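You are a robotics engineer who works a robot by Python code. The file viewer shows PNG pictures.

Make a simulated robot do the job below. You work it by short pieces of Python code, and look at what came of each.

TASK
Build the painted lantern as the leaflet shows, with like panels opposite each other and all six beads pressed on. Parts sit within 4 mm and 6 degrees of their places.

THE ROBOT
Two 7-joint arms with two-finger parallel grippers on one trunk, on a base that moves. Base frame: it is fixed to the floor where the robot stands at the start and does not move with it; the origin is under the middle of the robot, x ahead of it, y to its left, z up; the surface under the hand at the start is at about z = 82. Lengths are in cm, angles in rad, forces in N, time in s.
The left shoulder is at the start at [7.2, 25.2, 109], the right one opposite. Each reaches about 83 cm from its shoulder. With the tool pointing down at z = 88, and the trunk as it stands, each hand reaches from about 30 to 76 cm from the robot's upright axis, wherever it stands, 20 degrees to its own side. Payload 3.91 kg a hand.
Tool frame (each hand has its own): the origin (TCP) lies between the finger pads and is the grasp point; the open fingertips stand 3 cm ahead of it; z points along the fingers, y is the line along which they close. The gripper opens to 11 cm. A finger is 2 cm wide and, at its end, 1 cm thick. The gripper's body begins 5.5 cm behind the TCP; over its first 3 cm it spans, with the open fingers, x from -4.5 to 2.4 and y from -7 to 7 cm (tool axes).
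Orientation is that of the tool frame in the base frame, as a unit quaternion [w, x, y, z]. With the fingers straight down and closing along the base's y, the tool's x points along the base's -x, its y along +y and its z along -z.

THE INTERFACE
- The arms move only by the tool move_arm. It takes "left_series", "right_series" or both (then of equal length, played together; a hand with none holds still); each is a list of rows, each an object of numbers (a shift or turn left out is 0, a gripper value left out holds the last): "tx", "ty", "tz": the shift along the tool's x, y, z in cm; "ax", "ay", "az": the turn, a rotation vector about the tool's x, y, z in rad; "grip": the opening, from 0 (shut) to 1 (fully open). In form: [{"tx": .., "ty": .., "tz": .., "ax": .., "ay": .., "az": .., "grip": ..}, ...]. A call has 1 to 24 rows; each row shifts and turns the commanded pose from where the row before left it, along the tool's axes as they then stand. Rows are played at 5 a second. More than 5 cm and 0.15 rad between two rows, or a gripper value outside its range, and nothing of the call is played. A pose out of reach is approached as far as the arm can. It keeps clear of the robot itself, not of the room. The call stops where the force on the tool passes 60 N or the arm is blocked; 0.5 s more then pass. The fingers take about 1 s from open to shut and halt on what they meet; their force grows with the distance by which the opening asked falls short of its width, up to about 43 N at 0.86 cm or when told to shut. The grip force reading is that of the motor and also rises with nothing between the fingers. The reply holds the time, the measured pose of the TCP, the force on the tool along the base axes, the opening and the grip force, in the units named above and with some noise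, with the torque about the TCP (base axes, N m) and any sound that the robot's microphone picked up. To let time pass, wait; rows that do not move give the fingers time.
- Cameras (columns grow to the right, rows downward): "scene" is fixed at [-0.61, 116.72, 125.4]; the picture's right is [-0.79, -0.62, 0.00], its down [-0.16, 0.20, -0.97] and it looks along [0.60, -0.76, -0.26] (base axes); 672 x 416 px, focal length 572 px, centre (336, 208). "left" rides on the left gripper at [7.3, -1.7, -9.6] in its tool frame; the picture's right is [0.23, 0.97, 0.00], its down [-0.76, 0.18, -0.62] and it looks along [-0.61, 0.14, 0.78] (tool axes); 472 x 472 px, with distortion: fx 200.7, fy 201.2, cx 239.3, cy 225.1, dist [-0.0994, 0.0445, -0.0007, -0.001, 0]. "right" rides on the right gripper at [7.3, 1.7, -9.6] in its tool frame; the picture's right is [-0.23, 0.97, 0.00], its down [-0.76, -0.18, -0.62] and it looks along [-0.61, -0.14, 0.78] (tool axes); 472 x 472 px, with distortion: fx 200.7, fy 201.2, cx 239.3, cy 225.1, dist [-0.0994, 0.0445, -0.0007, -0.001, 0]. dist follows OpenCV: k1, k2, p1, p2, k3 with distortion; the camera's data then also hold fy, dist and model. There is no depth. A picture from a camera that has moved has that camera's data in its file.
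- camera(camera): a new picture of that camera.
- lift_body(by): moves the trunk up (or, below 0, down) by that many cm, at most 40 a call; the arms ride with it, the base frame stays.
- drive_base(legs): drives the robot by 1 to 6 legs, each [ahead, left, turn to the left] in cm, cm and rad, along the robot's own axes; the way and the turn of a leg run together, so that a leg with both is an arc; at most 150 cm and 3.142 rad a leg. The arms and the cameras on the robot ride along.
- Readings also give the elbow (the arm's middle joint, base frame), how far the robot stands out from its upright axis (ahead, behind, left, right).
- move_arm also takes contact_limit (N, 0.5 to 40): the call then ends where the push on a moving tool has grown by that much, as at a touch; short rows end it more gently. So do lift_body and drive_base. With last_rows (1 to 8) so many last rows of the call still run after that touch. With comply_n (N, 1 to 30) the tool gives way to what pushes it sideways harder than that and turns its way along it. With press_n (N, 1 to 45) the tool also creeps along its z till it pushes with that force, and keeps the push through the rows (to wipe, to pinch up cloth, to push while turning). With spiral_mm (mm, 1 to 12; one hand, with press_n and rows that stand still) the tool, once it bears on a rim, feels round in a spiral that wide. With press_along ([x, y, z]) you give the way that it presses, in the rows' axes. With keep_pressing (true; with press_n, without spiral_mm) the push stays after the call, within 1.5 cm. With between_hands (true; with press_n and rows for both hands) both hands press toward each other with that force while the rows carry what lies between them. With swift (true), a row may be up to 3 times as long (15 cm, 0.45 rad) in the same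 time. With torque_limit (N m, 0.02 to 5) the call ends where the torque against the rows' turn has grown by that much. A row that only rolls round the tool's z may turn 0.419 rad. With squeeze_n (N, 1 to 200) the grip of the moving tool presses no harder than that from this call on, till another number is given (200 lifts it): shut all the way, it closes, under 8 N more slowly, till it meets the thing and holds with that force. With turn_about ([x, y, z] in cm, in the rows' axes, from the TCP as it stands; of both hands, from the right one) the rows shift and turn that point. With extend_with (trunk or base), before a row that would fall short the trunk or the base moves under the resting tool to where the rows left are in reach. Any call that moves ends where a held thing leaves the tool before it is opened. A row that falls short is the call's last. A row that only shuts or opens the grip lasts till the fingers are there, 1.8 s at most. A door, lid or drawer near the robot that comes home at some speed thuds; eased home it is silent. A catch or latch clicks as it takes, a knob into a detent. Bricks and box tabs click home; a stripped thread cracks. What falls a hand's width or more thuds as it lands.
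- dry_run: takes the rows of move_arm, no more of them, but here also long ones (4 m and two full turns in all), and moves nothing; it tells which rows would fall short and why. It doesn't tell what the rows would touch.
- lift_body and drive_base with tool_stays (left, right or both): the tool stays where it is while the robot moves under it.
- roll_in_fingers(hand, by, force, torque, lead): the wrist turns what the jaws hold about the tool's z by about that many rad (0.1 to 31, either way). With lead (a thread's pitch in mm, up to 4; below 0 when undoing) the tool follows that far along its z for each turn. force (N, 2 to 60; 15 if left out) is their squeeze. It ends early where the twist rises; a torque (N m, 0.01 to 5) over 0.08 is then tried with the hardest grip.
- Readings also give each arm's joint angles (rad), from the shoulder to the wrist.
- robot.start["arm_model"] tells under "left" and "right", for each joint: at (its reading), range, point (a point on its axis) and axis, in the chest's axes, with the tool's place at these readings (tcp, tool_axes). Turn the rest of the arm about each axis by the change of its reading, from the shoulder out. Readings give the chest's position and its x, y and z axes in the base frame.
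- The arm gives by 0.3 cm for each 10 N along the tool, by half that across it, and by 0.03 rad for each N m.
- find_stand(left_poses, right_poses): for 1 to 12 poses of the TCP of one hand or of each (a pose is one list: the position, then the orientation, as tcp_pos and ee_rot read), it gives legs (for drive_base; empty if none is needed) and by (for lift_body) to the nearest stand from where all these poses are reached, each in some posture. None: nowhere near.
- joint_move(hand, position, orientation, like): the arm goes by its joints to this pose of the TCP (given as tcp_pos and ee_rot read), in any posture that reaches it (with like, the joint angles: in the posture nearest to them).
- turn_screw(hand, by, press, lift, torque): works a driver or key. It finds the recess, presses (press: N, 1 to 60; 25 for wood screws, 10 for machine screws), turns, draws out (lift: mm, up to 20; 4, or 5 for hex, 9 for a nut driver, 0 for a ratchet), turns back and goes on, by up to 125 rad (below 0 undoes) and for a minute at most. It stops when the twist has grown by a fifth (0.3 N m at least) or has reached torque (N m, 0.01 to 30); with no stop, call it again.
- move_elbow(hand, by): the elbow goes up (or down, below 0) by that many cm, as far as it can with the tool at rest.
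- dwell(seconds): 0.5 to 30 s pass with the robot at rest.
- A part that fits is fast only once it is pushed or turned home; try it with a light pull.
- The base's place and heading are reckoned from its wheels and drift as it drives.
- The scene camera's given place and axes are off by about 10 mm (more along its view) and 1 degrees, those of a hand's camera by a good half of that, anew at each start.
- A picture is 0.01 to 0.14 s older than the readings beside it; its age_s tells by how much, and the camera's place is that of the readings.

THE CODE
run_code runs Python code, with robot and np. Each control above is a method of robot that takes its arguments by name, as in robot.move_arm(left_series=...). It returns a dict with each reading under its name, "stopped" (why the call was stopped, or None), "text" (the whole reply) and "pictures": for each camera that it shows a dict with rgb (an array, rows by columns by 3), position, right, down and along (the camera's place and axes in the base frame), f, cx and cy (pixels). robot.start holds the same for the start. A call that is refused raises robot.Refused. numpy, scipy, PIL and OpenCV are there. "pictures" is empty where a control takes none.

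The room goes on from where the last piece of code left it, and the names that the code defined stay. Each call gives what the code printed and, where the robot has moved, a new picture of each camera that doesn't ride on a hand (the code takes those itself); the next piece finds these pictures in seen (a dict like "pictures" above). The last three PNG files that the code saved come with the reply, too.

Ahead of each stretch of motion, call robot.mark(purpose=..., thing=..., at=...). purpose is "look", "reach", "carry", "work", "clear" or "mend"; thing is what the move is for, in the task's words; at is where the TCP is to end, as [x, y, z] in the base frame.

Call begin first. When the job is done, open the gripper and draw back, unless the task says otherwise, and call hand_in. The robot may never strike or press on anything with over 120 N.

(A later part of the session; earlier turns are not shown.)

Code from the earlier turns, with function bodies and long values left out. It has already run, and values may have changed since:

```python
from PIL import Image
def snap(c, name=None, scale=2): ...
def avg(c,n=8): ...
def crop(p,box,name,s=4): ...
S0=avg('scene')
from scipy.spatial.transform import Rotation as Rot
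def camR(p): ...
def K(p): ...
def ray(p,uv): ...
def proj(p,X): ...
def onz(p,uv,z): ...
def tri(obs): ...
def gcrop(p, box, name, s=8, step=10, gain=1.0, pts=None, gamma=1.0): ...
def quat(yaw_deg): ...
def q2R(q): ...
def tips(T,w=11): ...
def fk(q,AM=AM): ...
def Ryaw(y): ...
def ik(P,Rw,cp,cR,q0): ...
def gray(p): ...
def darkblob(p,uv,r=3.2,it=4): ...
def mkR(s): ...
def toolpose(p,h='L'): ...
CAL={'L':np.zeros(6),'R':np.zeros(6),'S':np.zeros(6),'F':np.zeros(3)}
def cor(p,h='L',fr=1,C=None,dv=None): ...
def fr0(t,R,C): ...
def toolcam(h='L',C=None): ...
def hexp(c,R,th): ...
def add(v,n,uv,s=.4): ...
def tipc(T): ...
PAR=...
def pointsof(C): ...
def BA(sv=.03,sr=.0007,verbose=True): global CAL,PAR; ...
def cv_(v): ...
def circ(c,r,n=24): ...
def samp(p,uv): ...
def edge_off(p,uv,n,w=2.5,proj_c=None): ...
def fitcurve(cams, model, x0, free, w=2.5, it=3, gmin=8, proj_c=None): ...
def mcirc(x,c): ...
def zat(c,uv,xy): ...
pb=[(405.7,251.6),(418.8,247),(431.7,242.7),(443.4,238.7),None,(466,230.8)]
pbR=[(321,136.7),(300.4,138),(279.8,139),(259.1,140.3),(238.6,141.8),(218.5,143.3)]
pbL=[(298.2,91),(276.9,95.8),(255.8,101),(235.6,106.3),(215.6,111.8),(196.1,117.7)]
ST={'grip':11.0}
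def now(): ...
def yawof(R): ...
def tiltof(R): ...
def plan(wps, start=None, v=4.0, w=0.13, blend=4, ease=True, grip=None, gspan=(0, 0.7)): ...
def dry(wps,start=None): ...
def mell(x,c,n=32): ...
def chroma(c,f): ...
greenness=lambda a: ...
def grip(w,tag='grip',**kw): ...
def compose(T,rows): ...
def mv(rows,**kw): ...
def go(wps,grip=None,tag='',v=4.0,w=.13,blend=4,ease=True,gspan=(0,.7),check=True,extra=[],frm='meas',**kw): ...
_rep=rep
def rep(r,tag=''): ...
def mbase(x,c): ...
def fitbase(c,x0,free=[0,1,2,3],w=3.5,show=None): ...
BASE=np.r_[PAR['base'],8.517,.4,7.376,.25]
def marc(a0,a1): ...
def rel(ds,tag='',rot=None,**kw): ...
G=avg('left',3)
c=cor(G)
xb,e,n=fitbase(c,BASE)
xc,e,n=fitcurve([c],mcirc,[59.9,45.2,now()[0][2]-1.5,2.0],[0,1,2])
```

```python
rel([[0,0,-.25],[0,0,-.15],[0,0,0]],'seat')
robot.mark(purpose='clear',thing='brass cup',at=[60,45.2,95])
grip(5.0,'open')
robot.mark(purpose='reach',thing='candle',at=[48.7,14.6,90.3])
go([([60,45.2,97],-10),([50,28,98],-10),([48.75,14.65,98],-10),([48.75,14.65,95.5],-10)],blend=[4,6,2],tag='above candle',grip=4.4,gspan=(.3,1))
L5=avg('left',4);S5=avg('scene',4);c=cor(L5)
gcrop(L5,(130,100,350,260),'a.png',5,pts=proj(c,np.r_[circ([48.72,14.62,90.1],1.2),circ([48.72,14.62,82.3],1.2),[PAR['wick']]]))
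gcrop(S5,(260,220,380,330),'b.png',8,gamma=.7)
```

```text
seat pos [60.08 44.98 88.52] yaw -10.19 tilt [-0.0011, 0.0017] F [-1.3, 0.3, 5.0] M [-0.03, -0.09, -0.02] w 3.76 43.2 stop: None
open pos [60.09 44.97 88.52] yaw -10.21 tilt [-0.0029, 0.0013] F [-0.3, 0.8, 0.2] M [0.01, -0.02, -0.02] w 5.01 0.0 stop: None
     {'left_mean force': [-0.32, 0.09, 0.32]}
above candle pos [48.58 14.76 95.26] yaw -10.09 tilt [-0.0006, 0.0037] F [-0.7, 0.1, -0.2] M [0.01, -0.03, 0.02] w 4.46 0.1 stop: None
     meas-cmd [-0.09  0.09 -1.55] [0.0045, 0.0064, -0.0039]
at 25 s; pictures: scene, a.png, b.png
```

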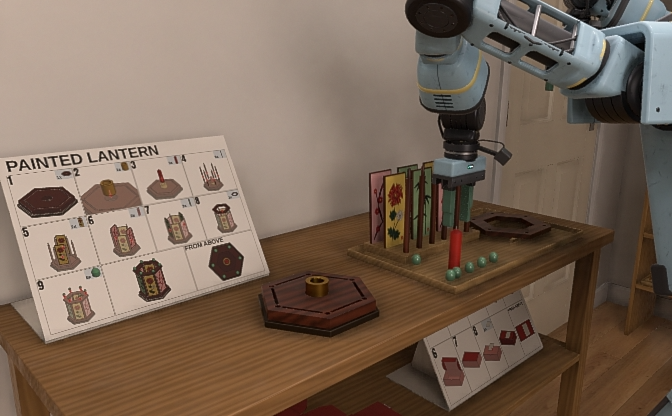

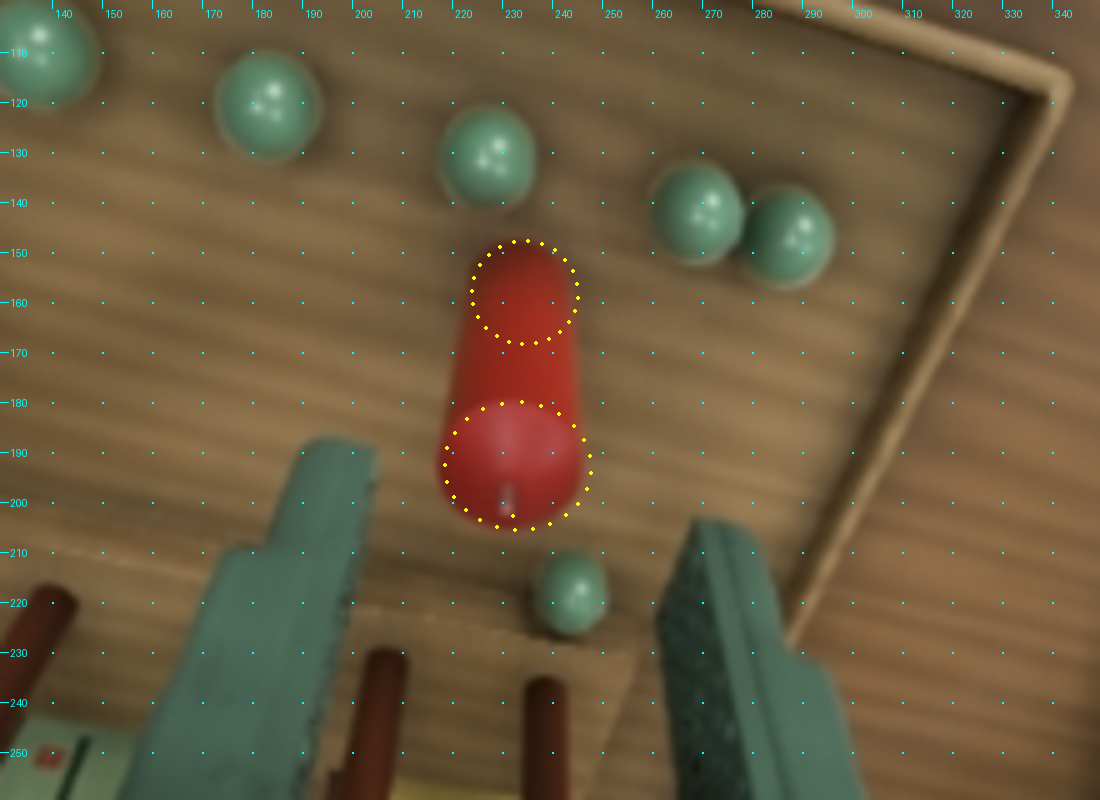

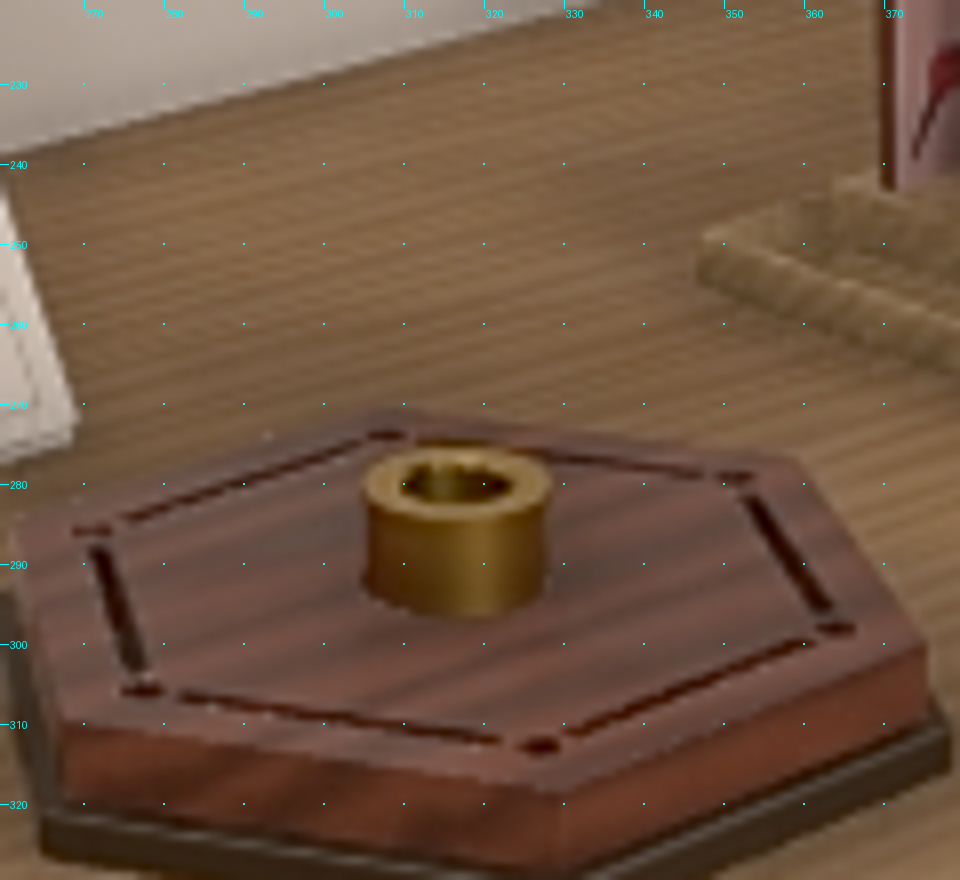

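```python
def mcyl(h0,h1,n=14,arc=True):
    # x: bottom centre(3), r, slopex, slopey
    def m(x,c):
        ax=np.array([x[4],x[5],1.]);ax/=np.linalg.norm(ax);o=c['position']-x[:3];o=o-ax*(o@ax);d=np.linalg.norm(o);o/=d;b=np.cross(ax,o)
        k=min(x[3]/d,.99);s=np.linspace(h0,h1,n)[:,None];P=[];Tn=[]
        for sg in(-1,1): P.append(x[:3]+s*ax+x[3]*(k*o+sg*np.sqrt(1-k*k)*b));Tn.append(np.tile(sg*ax,(n,1)))
        if arc:
            a=np.radians(np.linspace(-60,60,11))[:,None];P.append(x[:3]+x[3]*(np.cos(a)*o+np.sin(a)*b));Tn.append(-np.sin(a)*o+np.cos(a)*b)
        return np.concatenate(P),np.concatenate(Tn)
    return m
x,e,n=fitcurve([c],mcyl(.5,7.5),[48.7,14.55,82.3,1.2,0,0],[0,1,3]);print(x,e,n)
go([([x[0]+.1,x[1],90.1],-10)],tag='at candle',v=2.5)
grip(0,squeeze_n=30)
t,R=now();zc=t[2]-82.3
robot.mark(purpose='carry',thing='candle',at=[60,45.2,92])
go([([t[0],t[1],zc+88.8],-10),([51,28,zc+89.5],-10),([60.0,45.2,zc+89.3],-10),([60.0,45.2,zc+87.9],-10)],blend=[3,6,1.5],tag='over cup')
L6=avg('left',4);S6=avg('scene',4);c=cor(L6);t,R=now()
xb,e,n=fitbase(c,BASE);print(xb,e,n)
xx,e,n=fitcurve([c],mcyl(.3,3.5),[t[0]-.1,t[1],t[2]-zc,x[3],0,0],[0,1]);print(xx,e,n)
xc,e,n=fitcurve([c],marc(70,290),np.r_[xb[:2],xb[2]+2.27,2.0],[0,1]);print(xc,e)
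gcrop(L6,(170,110,310,240),'a.png',7,pts=proj(c,np.r_[circ(xx,xx[3]),circ(xc,1.26)]))
gcrop(S6,(270,210,370,310),'b.png',9,gamma=.7)
```

```text
[48.679 14.485 82.3    1.178  0.     0.   ] 0.09 39
at candle pos [48.97 14.49 89.93] yaw -10.12 tilt [0.004, -0.0021] F [-0.4, 0.2, 0.7] M [-0.04, 0.01, -0.02] w 4.46 0.1 stop: None
     meas-cmd [ 0.07  0.11 -1.73] [0.0025, 0.0023, -0.006]
grip pos [48.93 14.58 89.99] yaw -10.13 tilt [0.0043, -0.0028] F [0.9, -0.6, 0.5] M [-0.02, 0.0, 0.02] w 2.32 27.0 stop: None
     {'left_mean force': [-0.07, -0.01, -0.16]}
over cup pos [59.81 45.23 95.59] yaw -9.54 tilt [0.002, 0.0016] F [-0.3, -0.6, -1.0] M [-0.01, -0.02, 0.01] w 2.32 27.2 stop: None
     meas-cmd [ 0.03  0.15 -1.64] [0.0033, 0.0001, 0.002]
[59.828 45.201 84.786 19.941  8.517  0.45   7.376  0.265] 0.1 165
[59.56  45.265 87.894  1.178  0.     0.   ] 0.22 39
[59.807 45.148 87.056  2.   ] 0.07
at 30 s; pictures: scene, a.png, b.png
```

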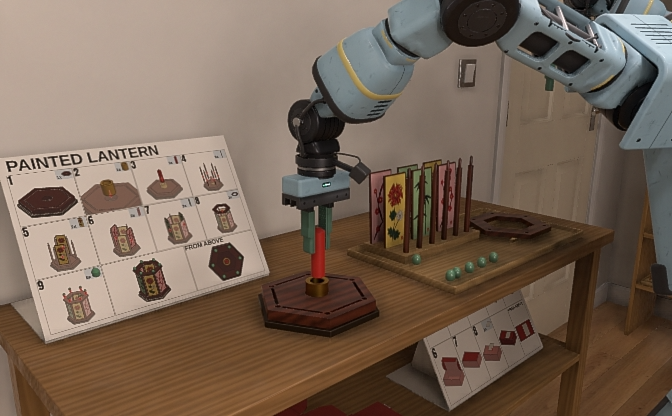

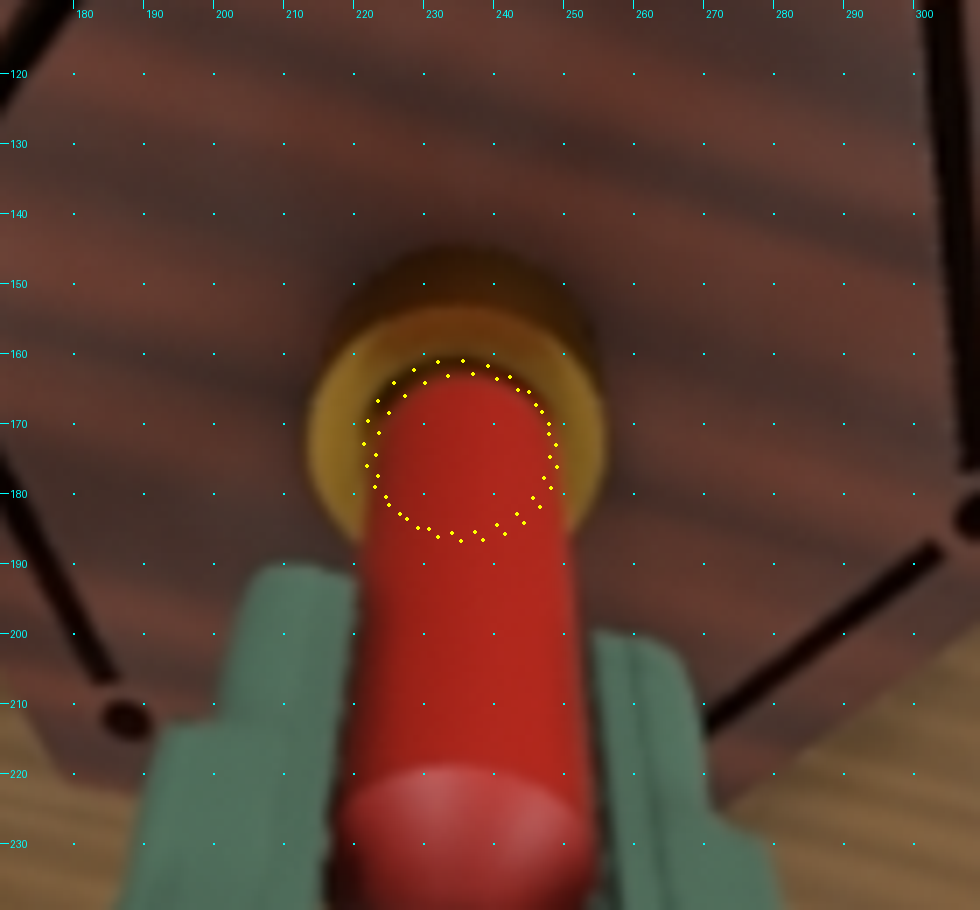

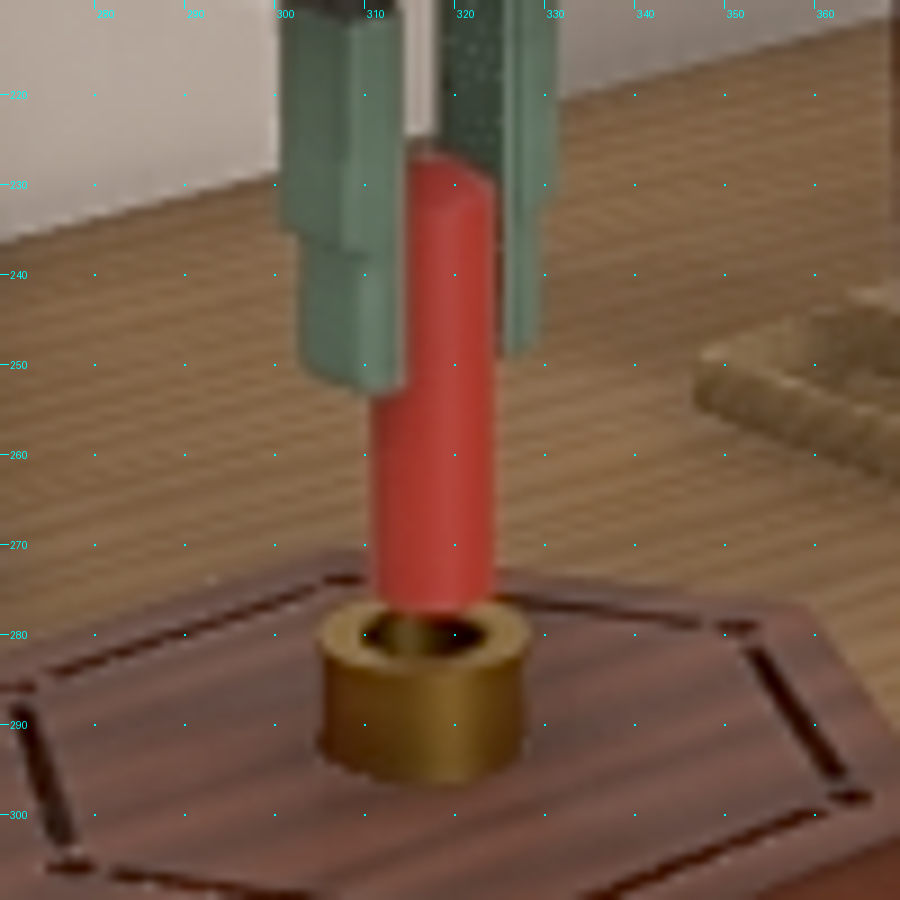

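```python
rel([[.2,-.08,-.2],[.07,-.03,-.3]],'align')
def meas_candle():
    G=avg('left',3);c=cor(G);t,R=now()
    xb,e,n=fitbase(c,BASE)
    xx,e1,n=fitcurve([c],mcyl(.3,3.5),[t[0]-.25,t[1],t[2]-zc,1.178,0,0],[0,1])
    xc,e2,n=fitcurve([c],marc(70,290),np.r_[xb[:2],xb[2]+2.27,2.0],[0,1]);print(xb[:4],xc[:3]-xx[:3],e,e1,e2);return xc[:3]-xx[:3]
d=meas_candle()
if np.hypot(*d[:2])<.15:
    rel([[d[0],d[1],-.2],[0,0,-.25],[0,0,-.3],[0,0,-.5],[0,0,-.5],[0,0,-.5],[0,0,-.4],[0,0,-.3],[0,0,-.3],[0,0,-.3],[0,0,-.3],[0,0,-.3]],'insert',contact_limit=7)
    print('bottom',now()[0][2]-zc)
```

```text
align pos [60.06 44.93 95.03] yaw -9.59 tilt [0.0013, 0.0017] F [0.5, -1.2, -0.7] M [-0.03, 0.0, -0.01] w 2.32 26.7 stop: None
[59.848 45.113 84.751 19.894] [ 0.032  0.084 -0.318] 0.11 0.17 0.08
insert pos [60.27 45.18 92.67] yaw -9.63 tilt [0.0015, 0.0014] F [-0.1, 0.4, -1.2] M [0.05, 0.04, -0.03] w 2.32 26.5 stop: stopped in row 9 (left hand): the force on the tool changed by as much as was asked; the commanded pose now lies on the row's line, as far along as the tool got
     {'stopped in row 9 (left hand)': "the force on the tool changed by as much as was asked; the commanded pose now lies on the row's line, as far along as the tool got"}
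bottom 84.98083656595446
at 33 s; pictures: scene
```

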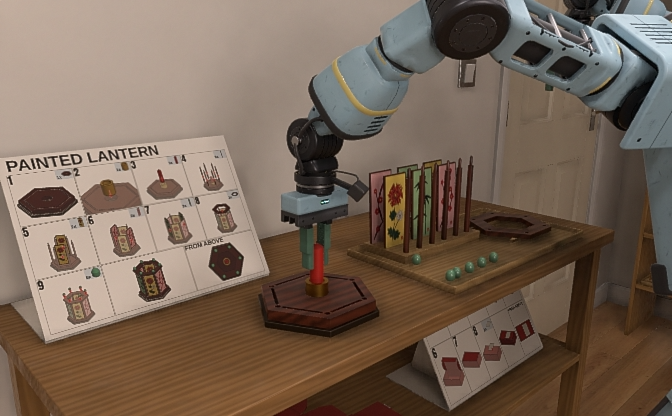

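```python
robot.mark(purpose='work',thing='candle (press home)',at=[60.1,45.2,92.5])
rel([[0,0,-.4],[0,0,-.35],[0,0,0],[0,0,0]],'press');print('bottom',now()[0][2]-zc)
d=meas_candle()
```

```text
press pos [60.27 45.17 92.65] yaw -9.56 tilt [0.0026, 0.0021] F [-1.8, 0.3, 14.4] M [-0.04, 0.11, 0.0] w 2.32 26.9 stop: None
     {'left_mean force': [-1.05, 0.14, 14.87]}
bottom 84.95953584915195
[59.96  45.193 84.785 19.817] [0.036 0.012 2.096] 0.12 0.56 0.07
at 34 s; pictures: scene
```

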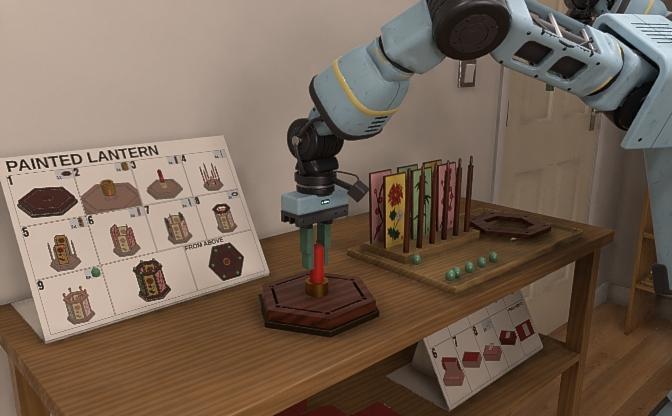

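```python
BA(sv=.06,sr=.0015,verbose=False)
cS=cv_('S');cL2=cv_('L2');cR0=cv_('R0');cR1=cv_('R1');cL1=cv_('L1');cL0=cv_('L0')
PB=np.array([tri([(cR1,pbR[k]),(cL2,pbL[k])]+([(cS,pb[k])] if pb[k] else []))[0] for k in range(6)])
A=np.c_[np.ones(6),np.arange(6)];POST=A@np.linalg.lstsq(A,PB[:,:2],rcond=None)[0];print(POST,CAL['L'],PAR['base'])
robot.mark(purpose='clear',thing='candle',at=[60,45.2,100])
r=mv([{'tz':-.55},{'grip':3.3/11}]);rep(r,'open')
robot.mark(purpose='reach',thing='post 1',at=[*POST[0],99.5])
go([([60.1,45.2,101],-10),([59.5,28,107.5],-10),([POST[0][0]+.05,POST[0][1],107.5],-10),([POST[0][0]+.05,POST[0][1],106.2],-10)],blend=[3,6,2],tag='above post',grip=2.9,gspan=(.3,1))
L7=avg('left',4);S7=avg('scene',4);c=cor(L7)
gcrop(L7,(130,110,330,280),'a.png',6,pts=proj(c,np.concatenate([np.r_[circ([*p,100.15],.6,8),circ([*p,84.15],.6,8),[[*p,102.4]]] for p in POST[:2]])),gamma=.8)
```

```text
cost 86.71500851898338 222
[[59.201 15.796]
 [58.435 11.466]
 [57.669  7.137]
 [56.903  2.807]
 [56.137 -1.522]
 [55.371 -5.852]] [ 0.79   0.018  0.383 -0.003 -0.01  -0.014] [59.909 45.26  84.817 20.071]
open pos [60.04 45.02 92.6 ] yaw -9.93 tilt [-0.0027, 0.0004] F [-0.8, -0.3, -0.2] M [0.04, -0.03, 0.01] w 3.31 0.0 stop: None
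above post pos [ 59.53  15.89 106.08] yaw -9.88 tilt [-0.0019, 0.0041] F [0.2, -0.8, -0.2] M [0.03, 0.02, -0.01] w 2.9 0.1 stop: None
     meas-cmd [-0.04 -0.05  0.04] [0.0031, 0.006, -0.003]
at 38 s; pictures: scene, a.png
```

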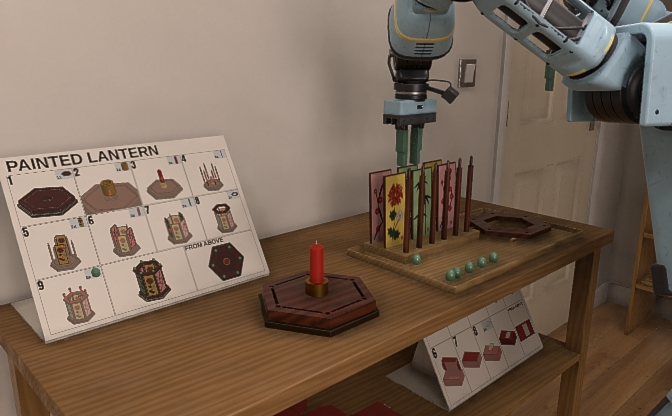

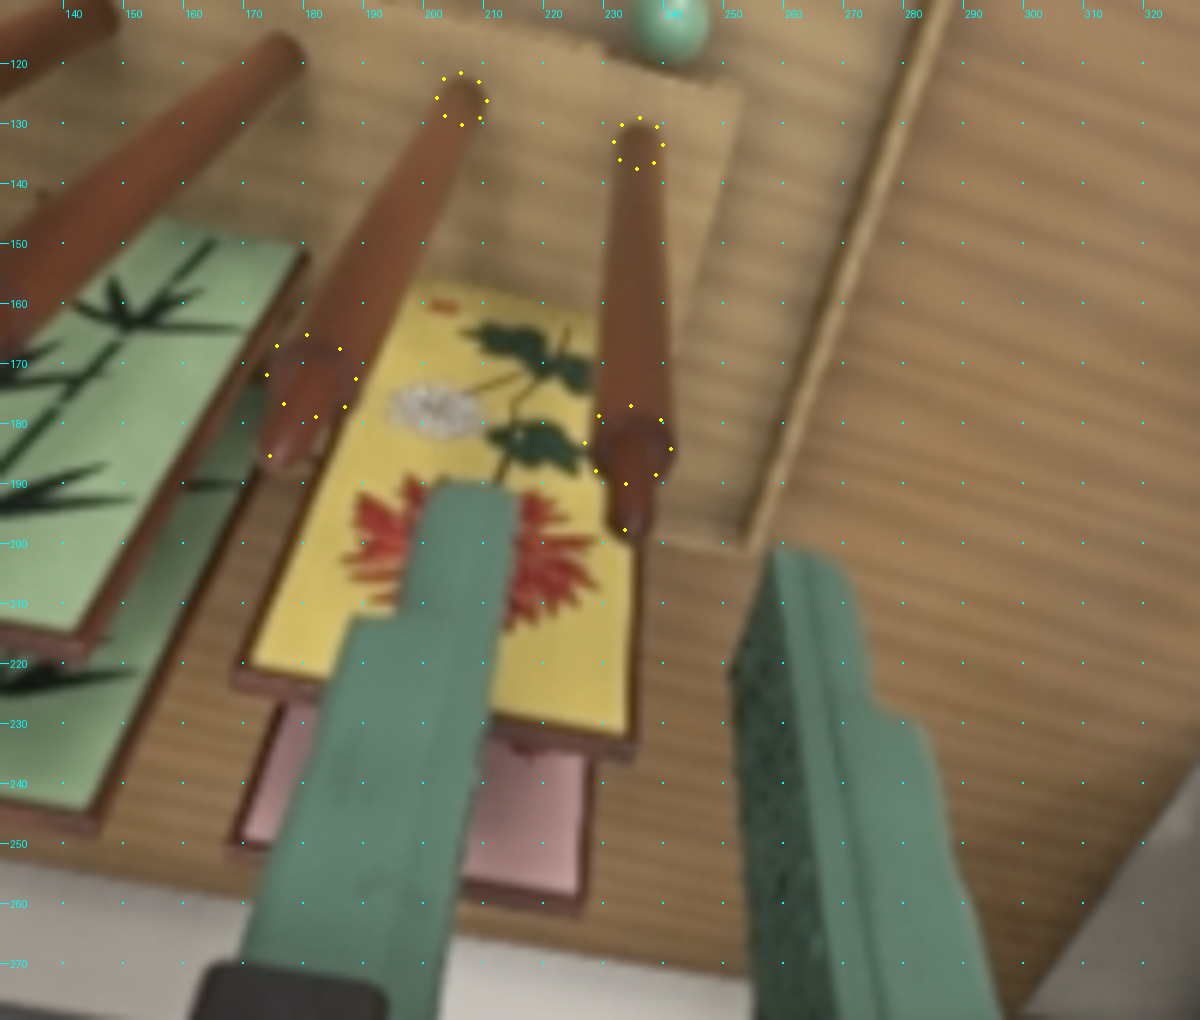

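```python
POST+=[.1,.03]
def blendcmd(a=.35,az=.6):
    t,R=now();tc,Rc=ST['cmd'];ST['cmd']=(tc+(t-tc)*[a,a,az],Rot.from_rotvec(a*Rot.from_matrix(R@Rc.T).as_rotvec()).as_matrix()@Rc)
blendcmd(.5)
def mv(rows,**kw):
    r=robot.move_arm(left_series=rows,**kw);ST['cmd']=compose(ST['cmd'],rows)
    if r['stopped']: ST['cmd'][0][2]=now()[0][2]
    if 'press_n' in kw: ST['cmd'][0][2]=now()[0][2]-r['left_wrist_force'][2]/22
    if 'spiral_mm' in kw or 'comply_n' in kw: ST['cmd'][0][:2]=now()[0][:2]
    for x in rows:
        if 'grip' in x: ST['grip']=x['grip']*11
    return r
def go(wps,grip=None,tag='',v=4.0,w=.13,blend=4,ease=True,gspan=(0,.7),check=True,extra=[],**kw):
    rows=plan(wps,ST['cmd'],v,w,blend,ease,grip,gspan)+extra
    if check:
        d=robot.dry_run(left_series=rows[:24])
        if 'every row is in reach' not in d['text']: raise Exception(d['text'])
    if len(rows)>24: print('rows',len(rows))
    for i in range(0,len(rows),24):
        r=mv(rows[i:i+24],**kw)
        if r['stopped']: break
    rep(r,tag);t,R=now()
    if r['stopped'] and 'contact_limit' not in kw: ST['cmd']=now();raise Exception('stopped')
    if np.linalg.norm(t-ST['cmd'][0])>.35: print('     meas-cmd',(t-ST['cmd'][0]).round(2))
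    if not r['stopped']: blendcmd()
    return r
def rep(r,tag=''):
    r2={k:v for k,v in r.items() if 'joints allow' not in k and not k.startswith('stopped in')}
    if r2['stopped']: r2['stopped']=r2['stopped'][:90]
    _rep(r2,tag);globals()['RD']=r;return r
go([([POST[0][0]+.05,POST[0][1],99.5],-10)],tag='at post',v=2.5)
grip(0,squeeze_n=200)
t,R=now();zs=t[2]-84.15
G=avg('left',3);gcrop(G,(170,110,310,280),'a.png',6,gamma=.8)
```

```text
at post pos [59.03 15.7  99.46] yaw -10.01 tilt [-0.003, 0.0021] F [0.1, 0.4, -0.6] M [0.0, 0.0, 0.01] w 2.9 0.0 stop: None
grip pos [59.05 15.68 99.48] yaw -10.02 tilt [-0.0025, 0.0017] F [0.6, 0.0, 0.9] M [0.0, -0.05, 0.04] w 1.17 42.7 stop: None
     {'left_mean force': [0.06, 0.06, 0.23]}
at 40 s; pictures: scene, a.png
```

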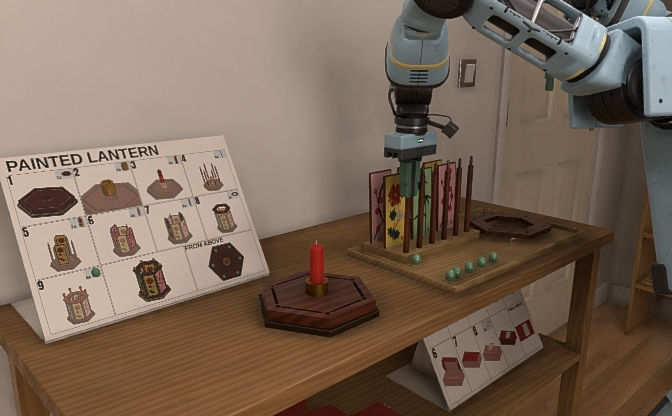

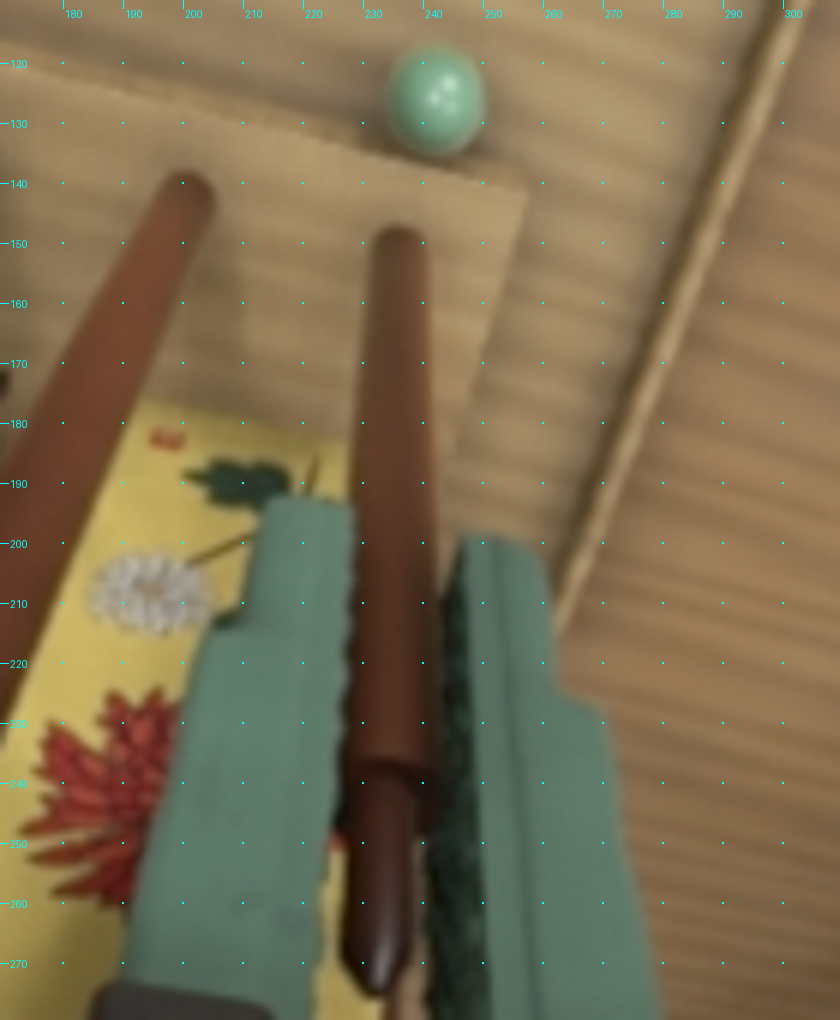

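```python
BASE[:4]=[59.88,45.2,84.78,19.9];H=hexp(BASE,BASE[4],BASE[3]);print(H)
off=t[:2]-POST[0]
robot.mark(purpose='carry',thing='post 1',at=[*H[1][:2],100.1])
g=H[1][:2]+off
go([([t[0],t[1],zs+89.5],-10),([66,42,zs+89.5],-10),([65.5,49,zs+89.3],-10),([*g,zs+89],-10),([*g,zs+87.5],-10)],blend=[2,5,4,1.5],tag='over hole')
L8=avg('left',4);S8=avg('scene',4);c=cor(L8);t,R=now()
xb,e,n=fitbase(c,BASE,show='c.png');print(xb,e,n)
gcrop(L8,(205,120,265,180),'a.png',14,gamma=.7)
gcrop(S8,(245,245,305,305),'b.png',14,gamma=.7)
```

```text
[[67.888 48.099 84.78 ]
 [61.374 53.585 84.78 ]
 [53.365 50.686 84.78 ]
 [51.872 42.301 84.78 ]
 [58.386 36.815 84.78 ]
 [66.395 39.714 84.78 ]]
over hole pos [ 60.93  53.38 102.98] yaw -10.17 tilt [0.0027, -0.0034] F [-0.5, 0.4, -1.3] M [-0.01, 0.03, 0.01] w 1.17 43.0 stop: None
[59.891 45.108 84.959 19.795  8.517  0.45   7.376  0.265] 0.19 193
at 43 s; pictures: scene, c.png, a.png, b.png
```

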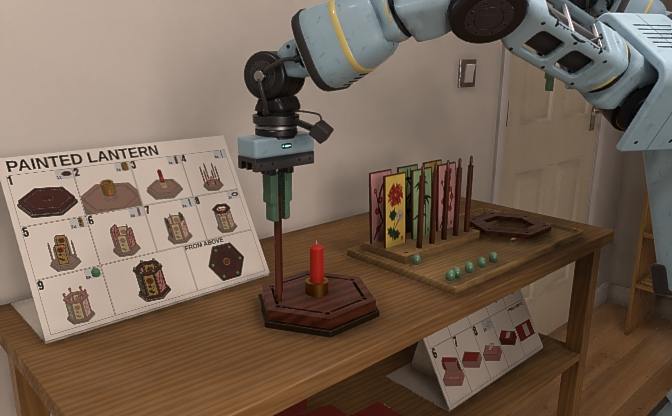

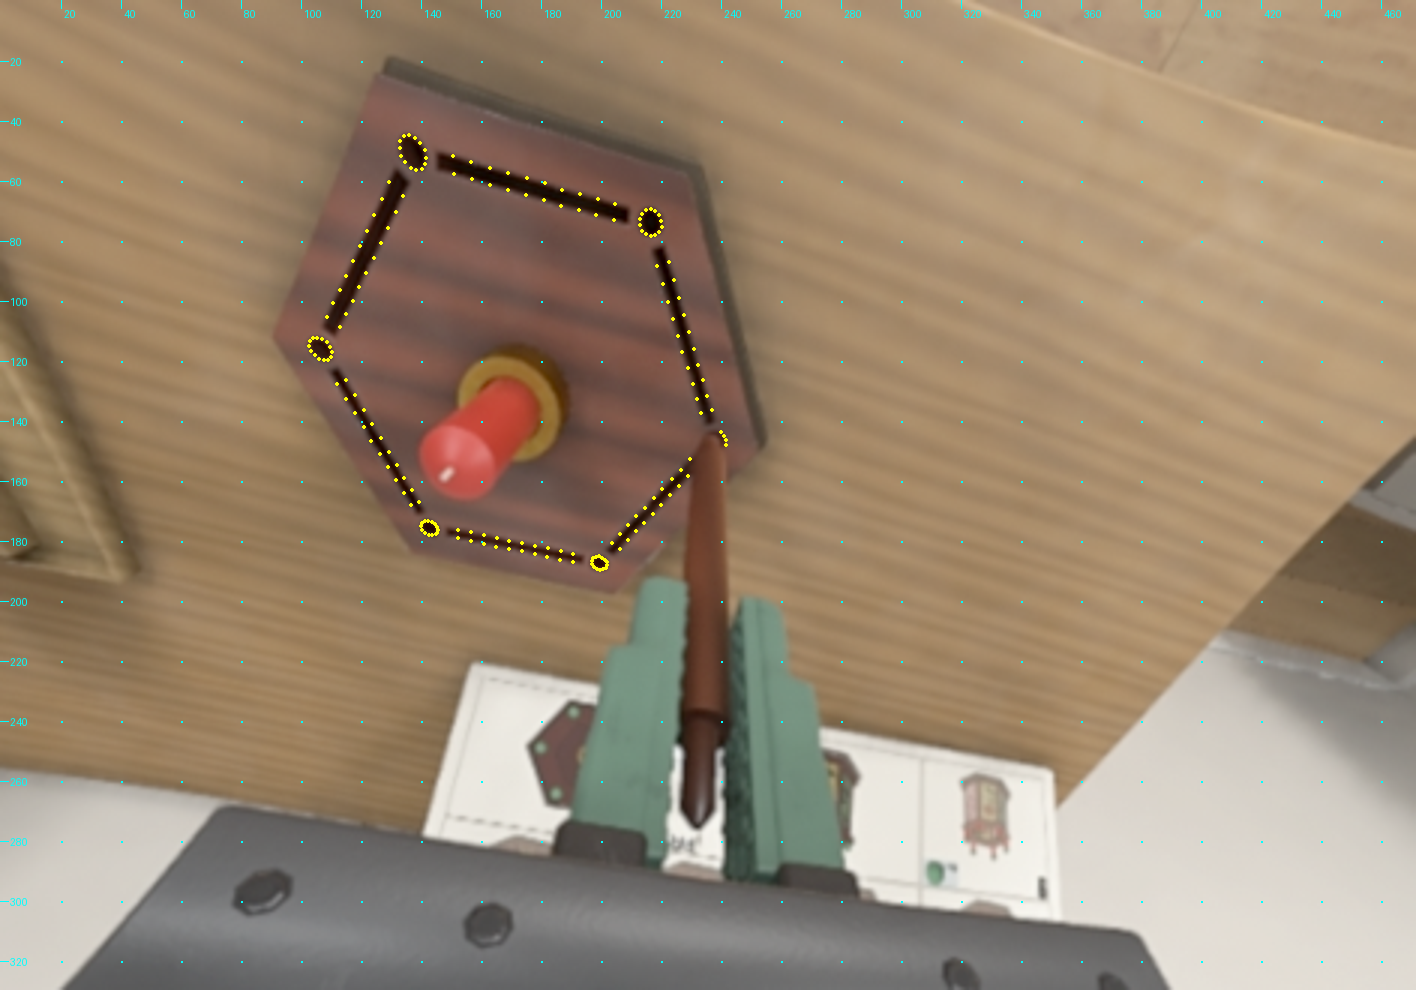

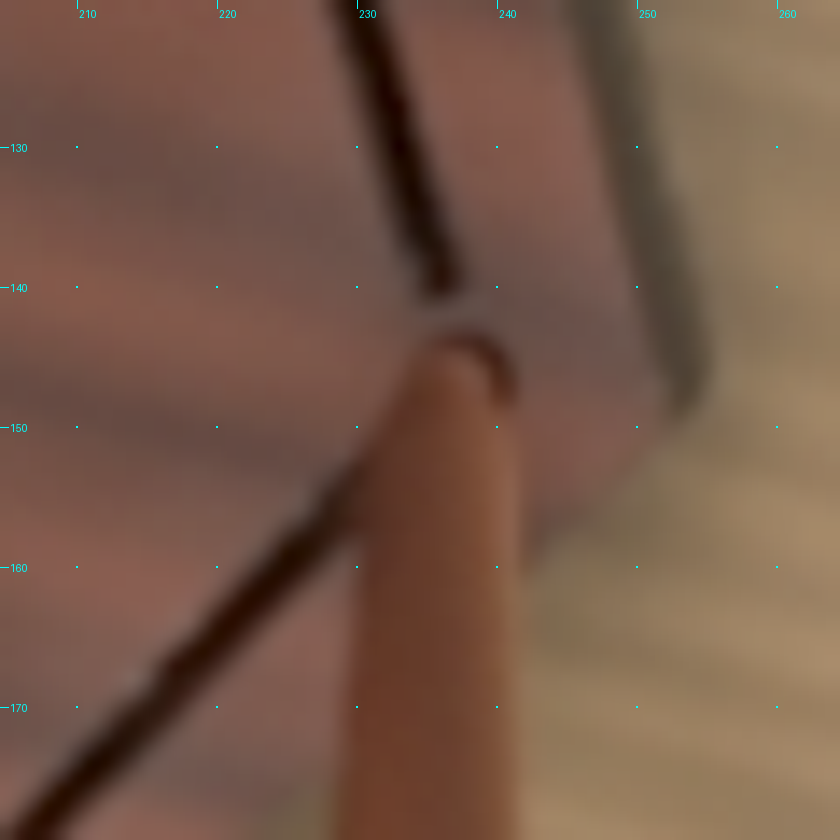

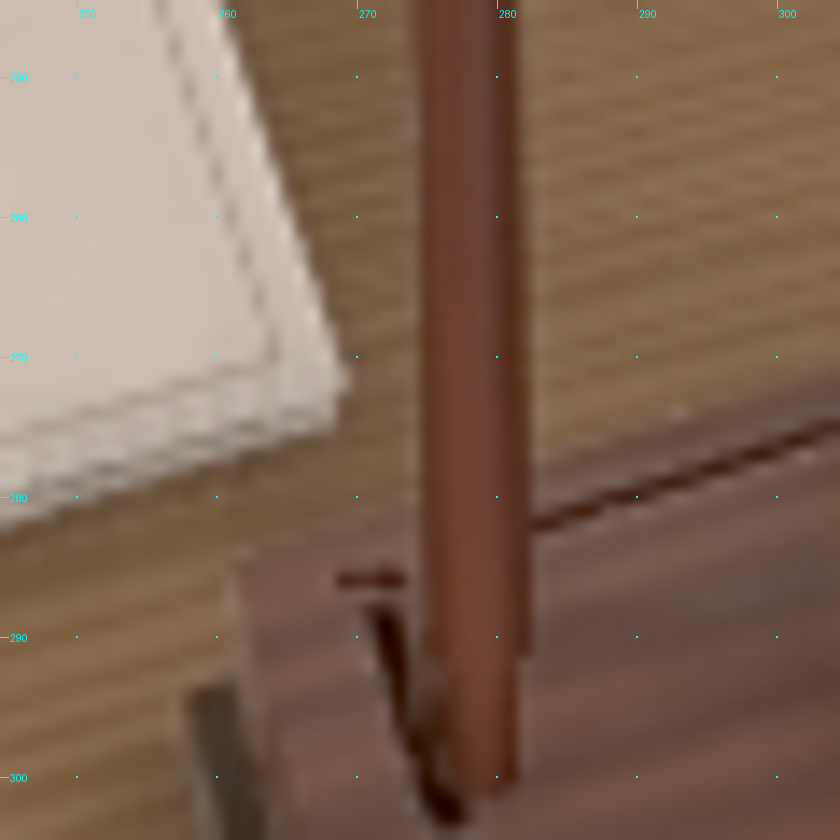

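```python
def reg(c,xb):
    q=dict(c);Z=Rot.from_euler('z',BASE[3]-xb[3],degrees=True).as_matrix();q['position']=Z@(c['position']-xb[:3])+BASE[:3];q['right'],q['down'],q['along']=(Z@camR(c)).T;return q
def views(n=3):
    l=cor(avg('left',n));s=cor(avg('scene',n),'S')
    xl,e1,n1=fitbase(l,BASE);xs,e2,n2=fitbase(s,SB,[0,1,3])
    print('  base L',xl[:4].round(2),e1,n1,' S',xs[:4].round(2),e2,n2)
    return reg(l,xl),reg(s,xs),xl
SB,e,n=fitbase(cor(S5,'S'),BASE,[0,1,3]);print(SB,e,n,fitbase(cor(S0,'S'),BASE,[0,1,3]))
def meas_post(k,show=False,x0=None):
    l,s,xl=views();t,R=now();t=t-(xl[:3]-BASE[:3])
    b=t+R@[-.15,0,zs]
    x=np.r_[b,.6,-R[0,2],-R[1,2]]
    h1=zs-3.6
    x,e,n=fitcurve([l,s],mcyl(.3,h1,30,False),x,[0,1],w=3,it=2,gmin=6)
    x,e,n=fitcurve([l,s],mcyl(.3,h1,30,False),x,[0,1,3,4,5],w=2,gmin=6)
    tip=x[:3]-1.7*np.array([x[4],x[5],1]);d=H[k]-tip
    print('  post',x.round(3),e,n,'d',d.round(3))
    if show:
        P=np.r_[circ(tip,.4,10),circ(x,.6,10),circ(H[k],.45,10)]
        u=proj(l,tip)[0].astype(int);gcrop(l,(u[0]-25,u[1]-20,u[0]+25,u[1]+30),'a.png',14,gamma=.7,pts=proj(l,P))
        u=proj(s,tip)[0].astype(int);gcrop(s,(u[0]-25,u[1]-35,u[0]+25,u[1]+15),'b.png',14,gamma=.7,pts=proj(s,P))
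    return d,x
d,x=meas_post(1,True)
```

```text
[59.925 45.23  84.78  20.118  8.517  0.45   7.376  0.265] 0.08 117 (array([59.922, 45.231, 84.78 , 20.047,  8.517,  0.45 ,  7.376,  0.265]), np.float64(0.09), 115)
  base L [59.89 45.11 84.96 19.79] 0.18 193  S [59.92 45.23 84.78 20.08] 0.08 105
  post [61.308 53.255 87.466  0.611 -0.016  0.017] 0.15 120 d [ 0.039  0.358 -0.986]
at 43 s; pictures: a.png, b.png
```

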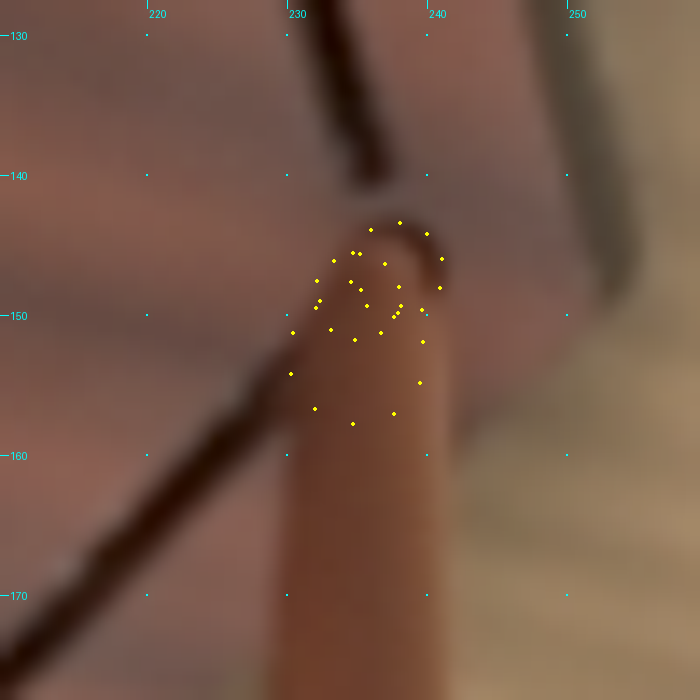

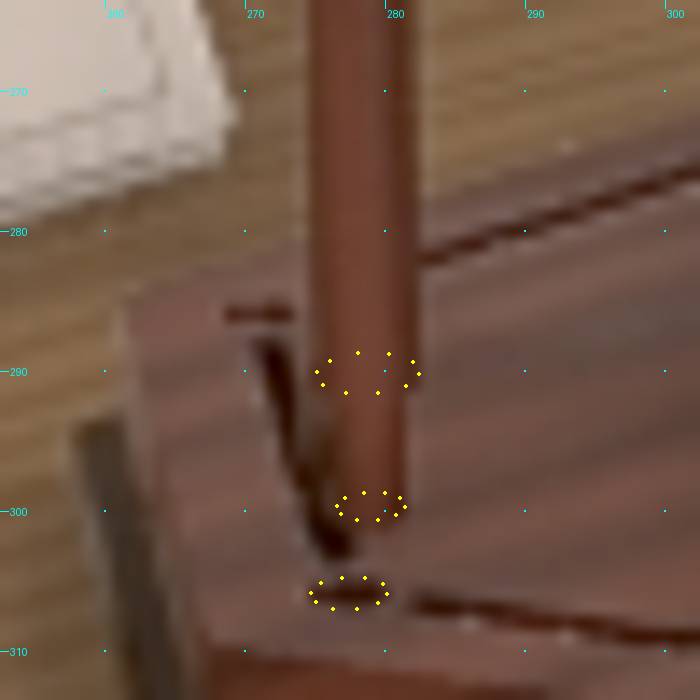

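```python
def regT(xl):
    t,R=now();Z=Rot.from_euler('z',BASE[3]-xl[3],degrees=True).as_matrix();return Z@(t-xl[:3])+BASE[:3],Z@R
PY=0.0
def meas_post(k,show=False,a0=None):
    l,s,xl=views();t,R=regT(xl)
    def full(a):
        b=t+R@[a[0],PY,zs];ax=R@[a[1],0,-1];return np.r_[b,a[2],ax[:2]/ax[2]]
    mc=mcyl(2.2,zs-3.6,40,False);m=lambda a,c:mc(full(a),c)
    a,e,n=fitcurve([s],m,[-.1 if a0 is None else a0,0,.6],[0],w=3,it=2,gmin=10)
    a,e,n=fitcurve([s],m,a,[0,1,2],w=2,gmin=10);x=full(a)
    tip=x[:3]-1.7*np.array([x[4],x[5],1]);d=H[k]-tip
    print('  post',a.round(3),'slope',x[4:].round(3),e,n,'d',d.round(3))
    if show:
        P=np.r_[circ(tip,.4,10),circ(H[k],.45,10)]
        u=proj(l,tip)[0].astype(int);gcrop(l,(u[0]-20,u[1]-15,u[0]+20,u[1]+25),'t1.jpg',14,gamma=.7,pts=proj(l,P))
        u=proj(s,tip)[0].astype(int);gcrop(s,(u[0]-20,u[1]-27,u[0]+20,u[1]+13),'t2.jpg',14,gamma=.7,pts=proj(s,P))
        side(['t1.jpg','t2.jpg'],show if isinstance(show,str) else 'a.png')
    return d,a
def side(fs,name):
    ims=[Image.open(f) for f in fs];o=Image.new('RGB',(sum(i.width for i in ims),max(i.height for i in ims)));x=0
    for i in ims:o.paste(i,(x,0));x+=i.width
    o.save(name)
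d,a=meas_post(1,True)
rel([[d[0]*.7,d[1]*.7,(d[2]+.3)*.5],[d[0]*.3,d[1]*.3,(d[2]+.3)*.5]],'align')
d,a=meas_post(1,'b.png')
```

```text
base L [59.89 45.11 84.96 19.79] 0.18 192  S [59.93 45.23 84.78 20.06] 0.08 105
  post [-0.235 -0.001  0.607] slope [-0.002  0.003] 0.11 80 d [ 0.197  0.214 -0.986]
align pos [ 61.14  53.47 102.07] yaw -10.00 tilt [0.0006, -0.0038] F [0.5, -0.2, 0.0] M [-0.03, 0.02, -0.02] w 1.17 43.3 stop: None
  base L [59.82 45.01 84.71 20.02] 0.18 195  S [59.93 45.23 84.78 20.1 ] 0.08 104
  post [-0.212  0.002  0.609] slope [-0.002  0.004] 0.12 80 d [-0.06   0.021 -0.332]
at 44 s; pictures: scene, a.png, b.png
```

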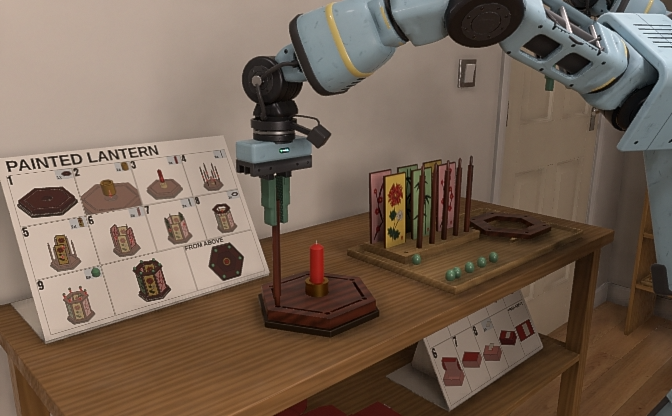

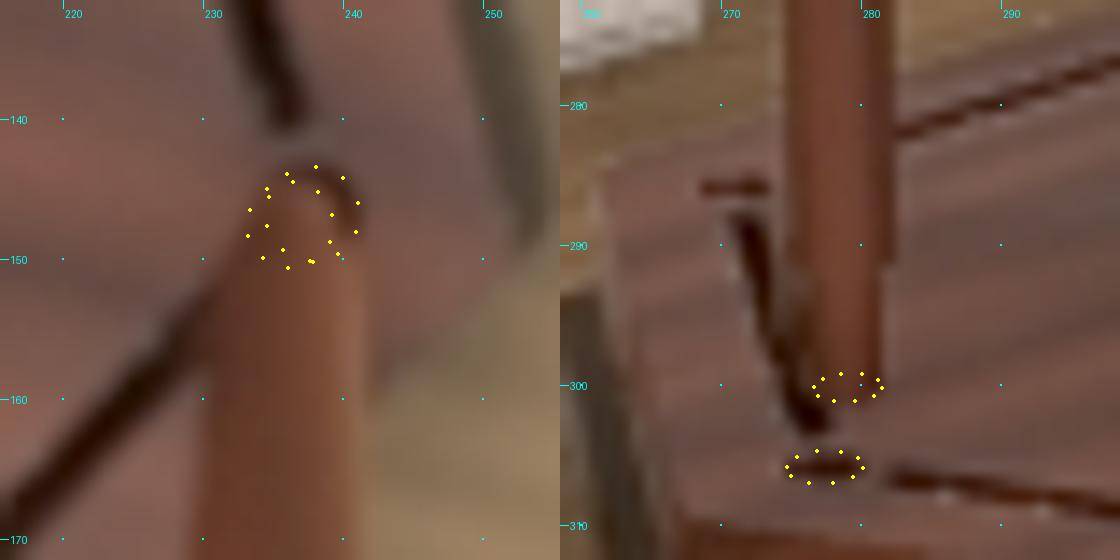

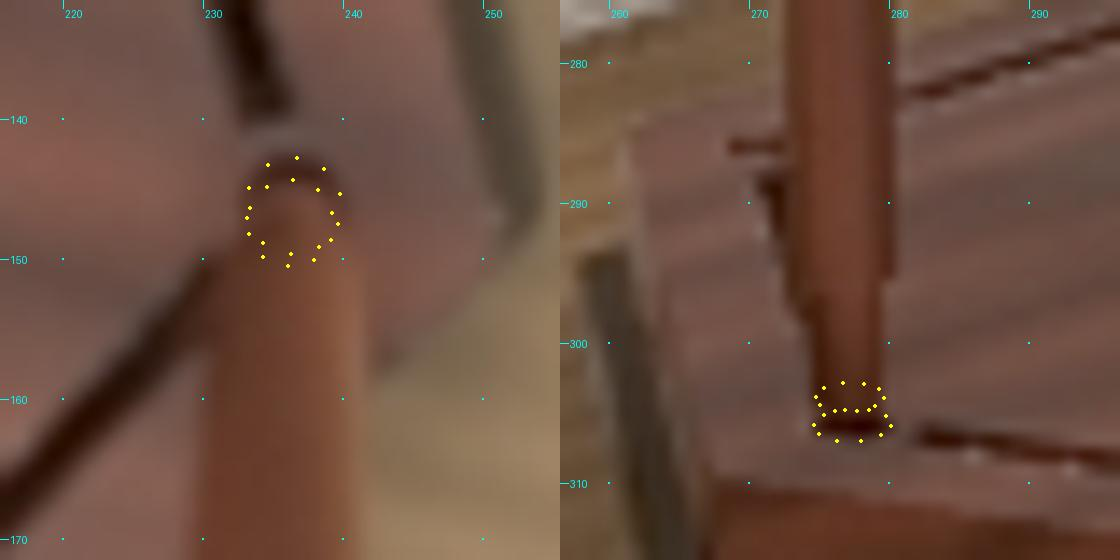

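```python
def insert(d,depth,lim=5,over=.55,tag='insert'):
    gap=-d[2];rows=[[d[0],d[1],-gap*.5],[0,0,-gap*.5],[0,0,-.2],[0,0,-.2]]
    rem=depth-.4-.2;n=int(np.ceil(rem/.45));rows+=[[0,0,-rem/n]]*n+[[0,0,-.2]]+[[0,0,-over/3]]*3
    z0=now()[0][2];r=rel(rows,tag,contact_limit=lim);dep=z0-now()[0][2]-gap;print('  depth',round(dep,2));return dep
dep=insert(d,1.7)
```

```text
insert pos [ 61.23  53.56 100.21] yaw -10.03 tilt [-0.0047, -0.0044] F [-1.0, -0.1, 0.8] M [-0.04, 0.16, -0.02] w 1.17 43.5 stop: stopped in row 11 (left hand): the force on the tool changed by as much as was asked; the 
  depth 1.53
at 46 s; pictures: scene
```

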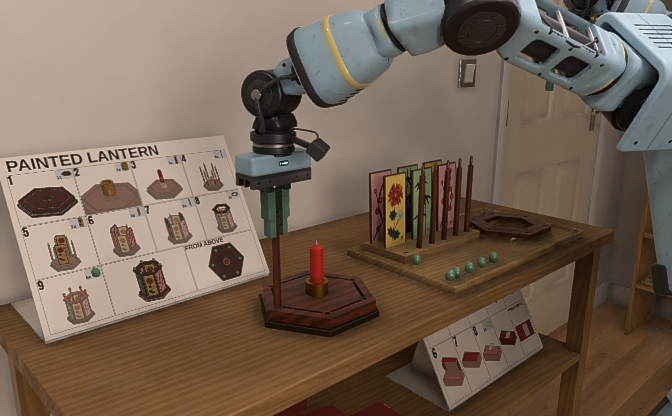

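```python
robot.mark(purpose='work',thing='post 1 (press home)',at=[*H[1][:2],100.1])
rel([[0,0,-.4],[0,0,-.4],[0,0,0],[0,0,0]],'press')
d,a=meas_post(1,'a.png',-.2)
```

```text
press pos [ 61.23  53.73 100.12] yaw -9.96 tilt [-0.0004, -0.0048] F [-2.3, -1.3, 16.4] M [-0.11, 0.29, 0.0] w 1.17 43.3 stop: None
     {'left_mean force': [-2.2, -1.2, 15.65]}
  base L [59.9  45.17 84.7  19.89] 0.18 192  S [59.92 45.24 84.78 20.31] 0.1 98
  post [-0.211 -0.002  0.614] slope [0.002 0.004] 0.12 80 d [-0.025 -0.06   1.617]
at 47 s; pictures: scene, a.png
```

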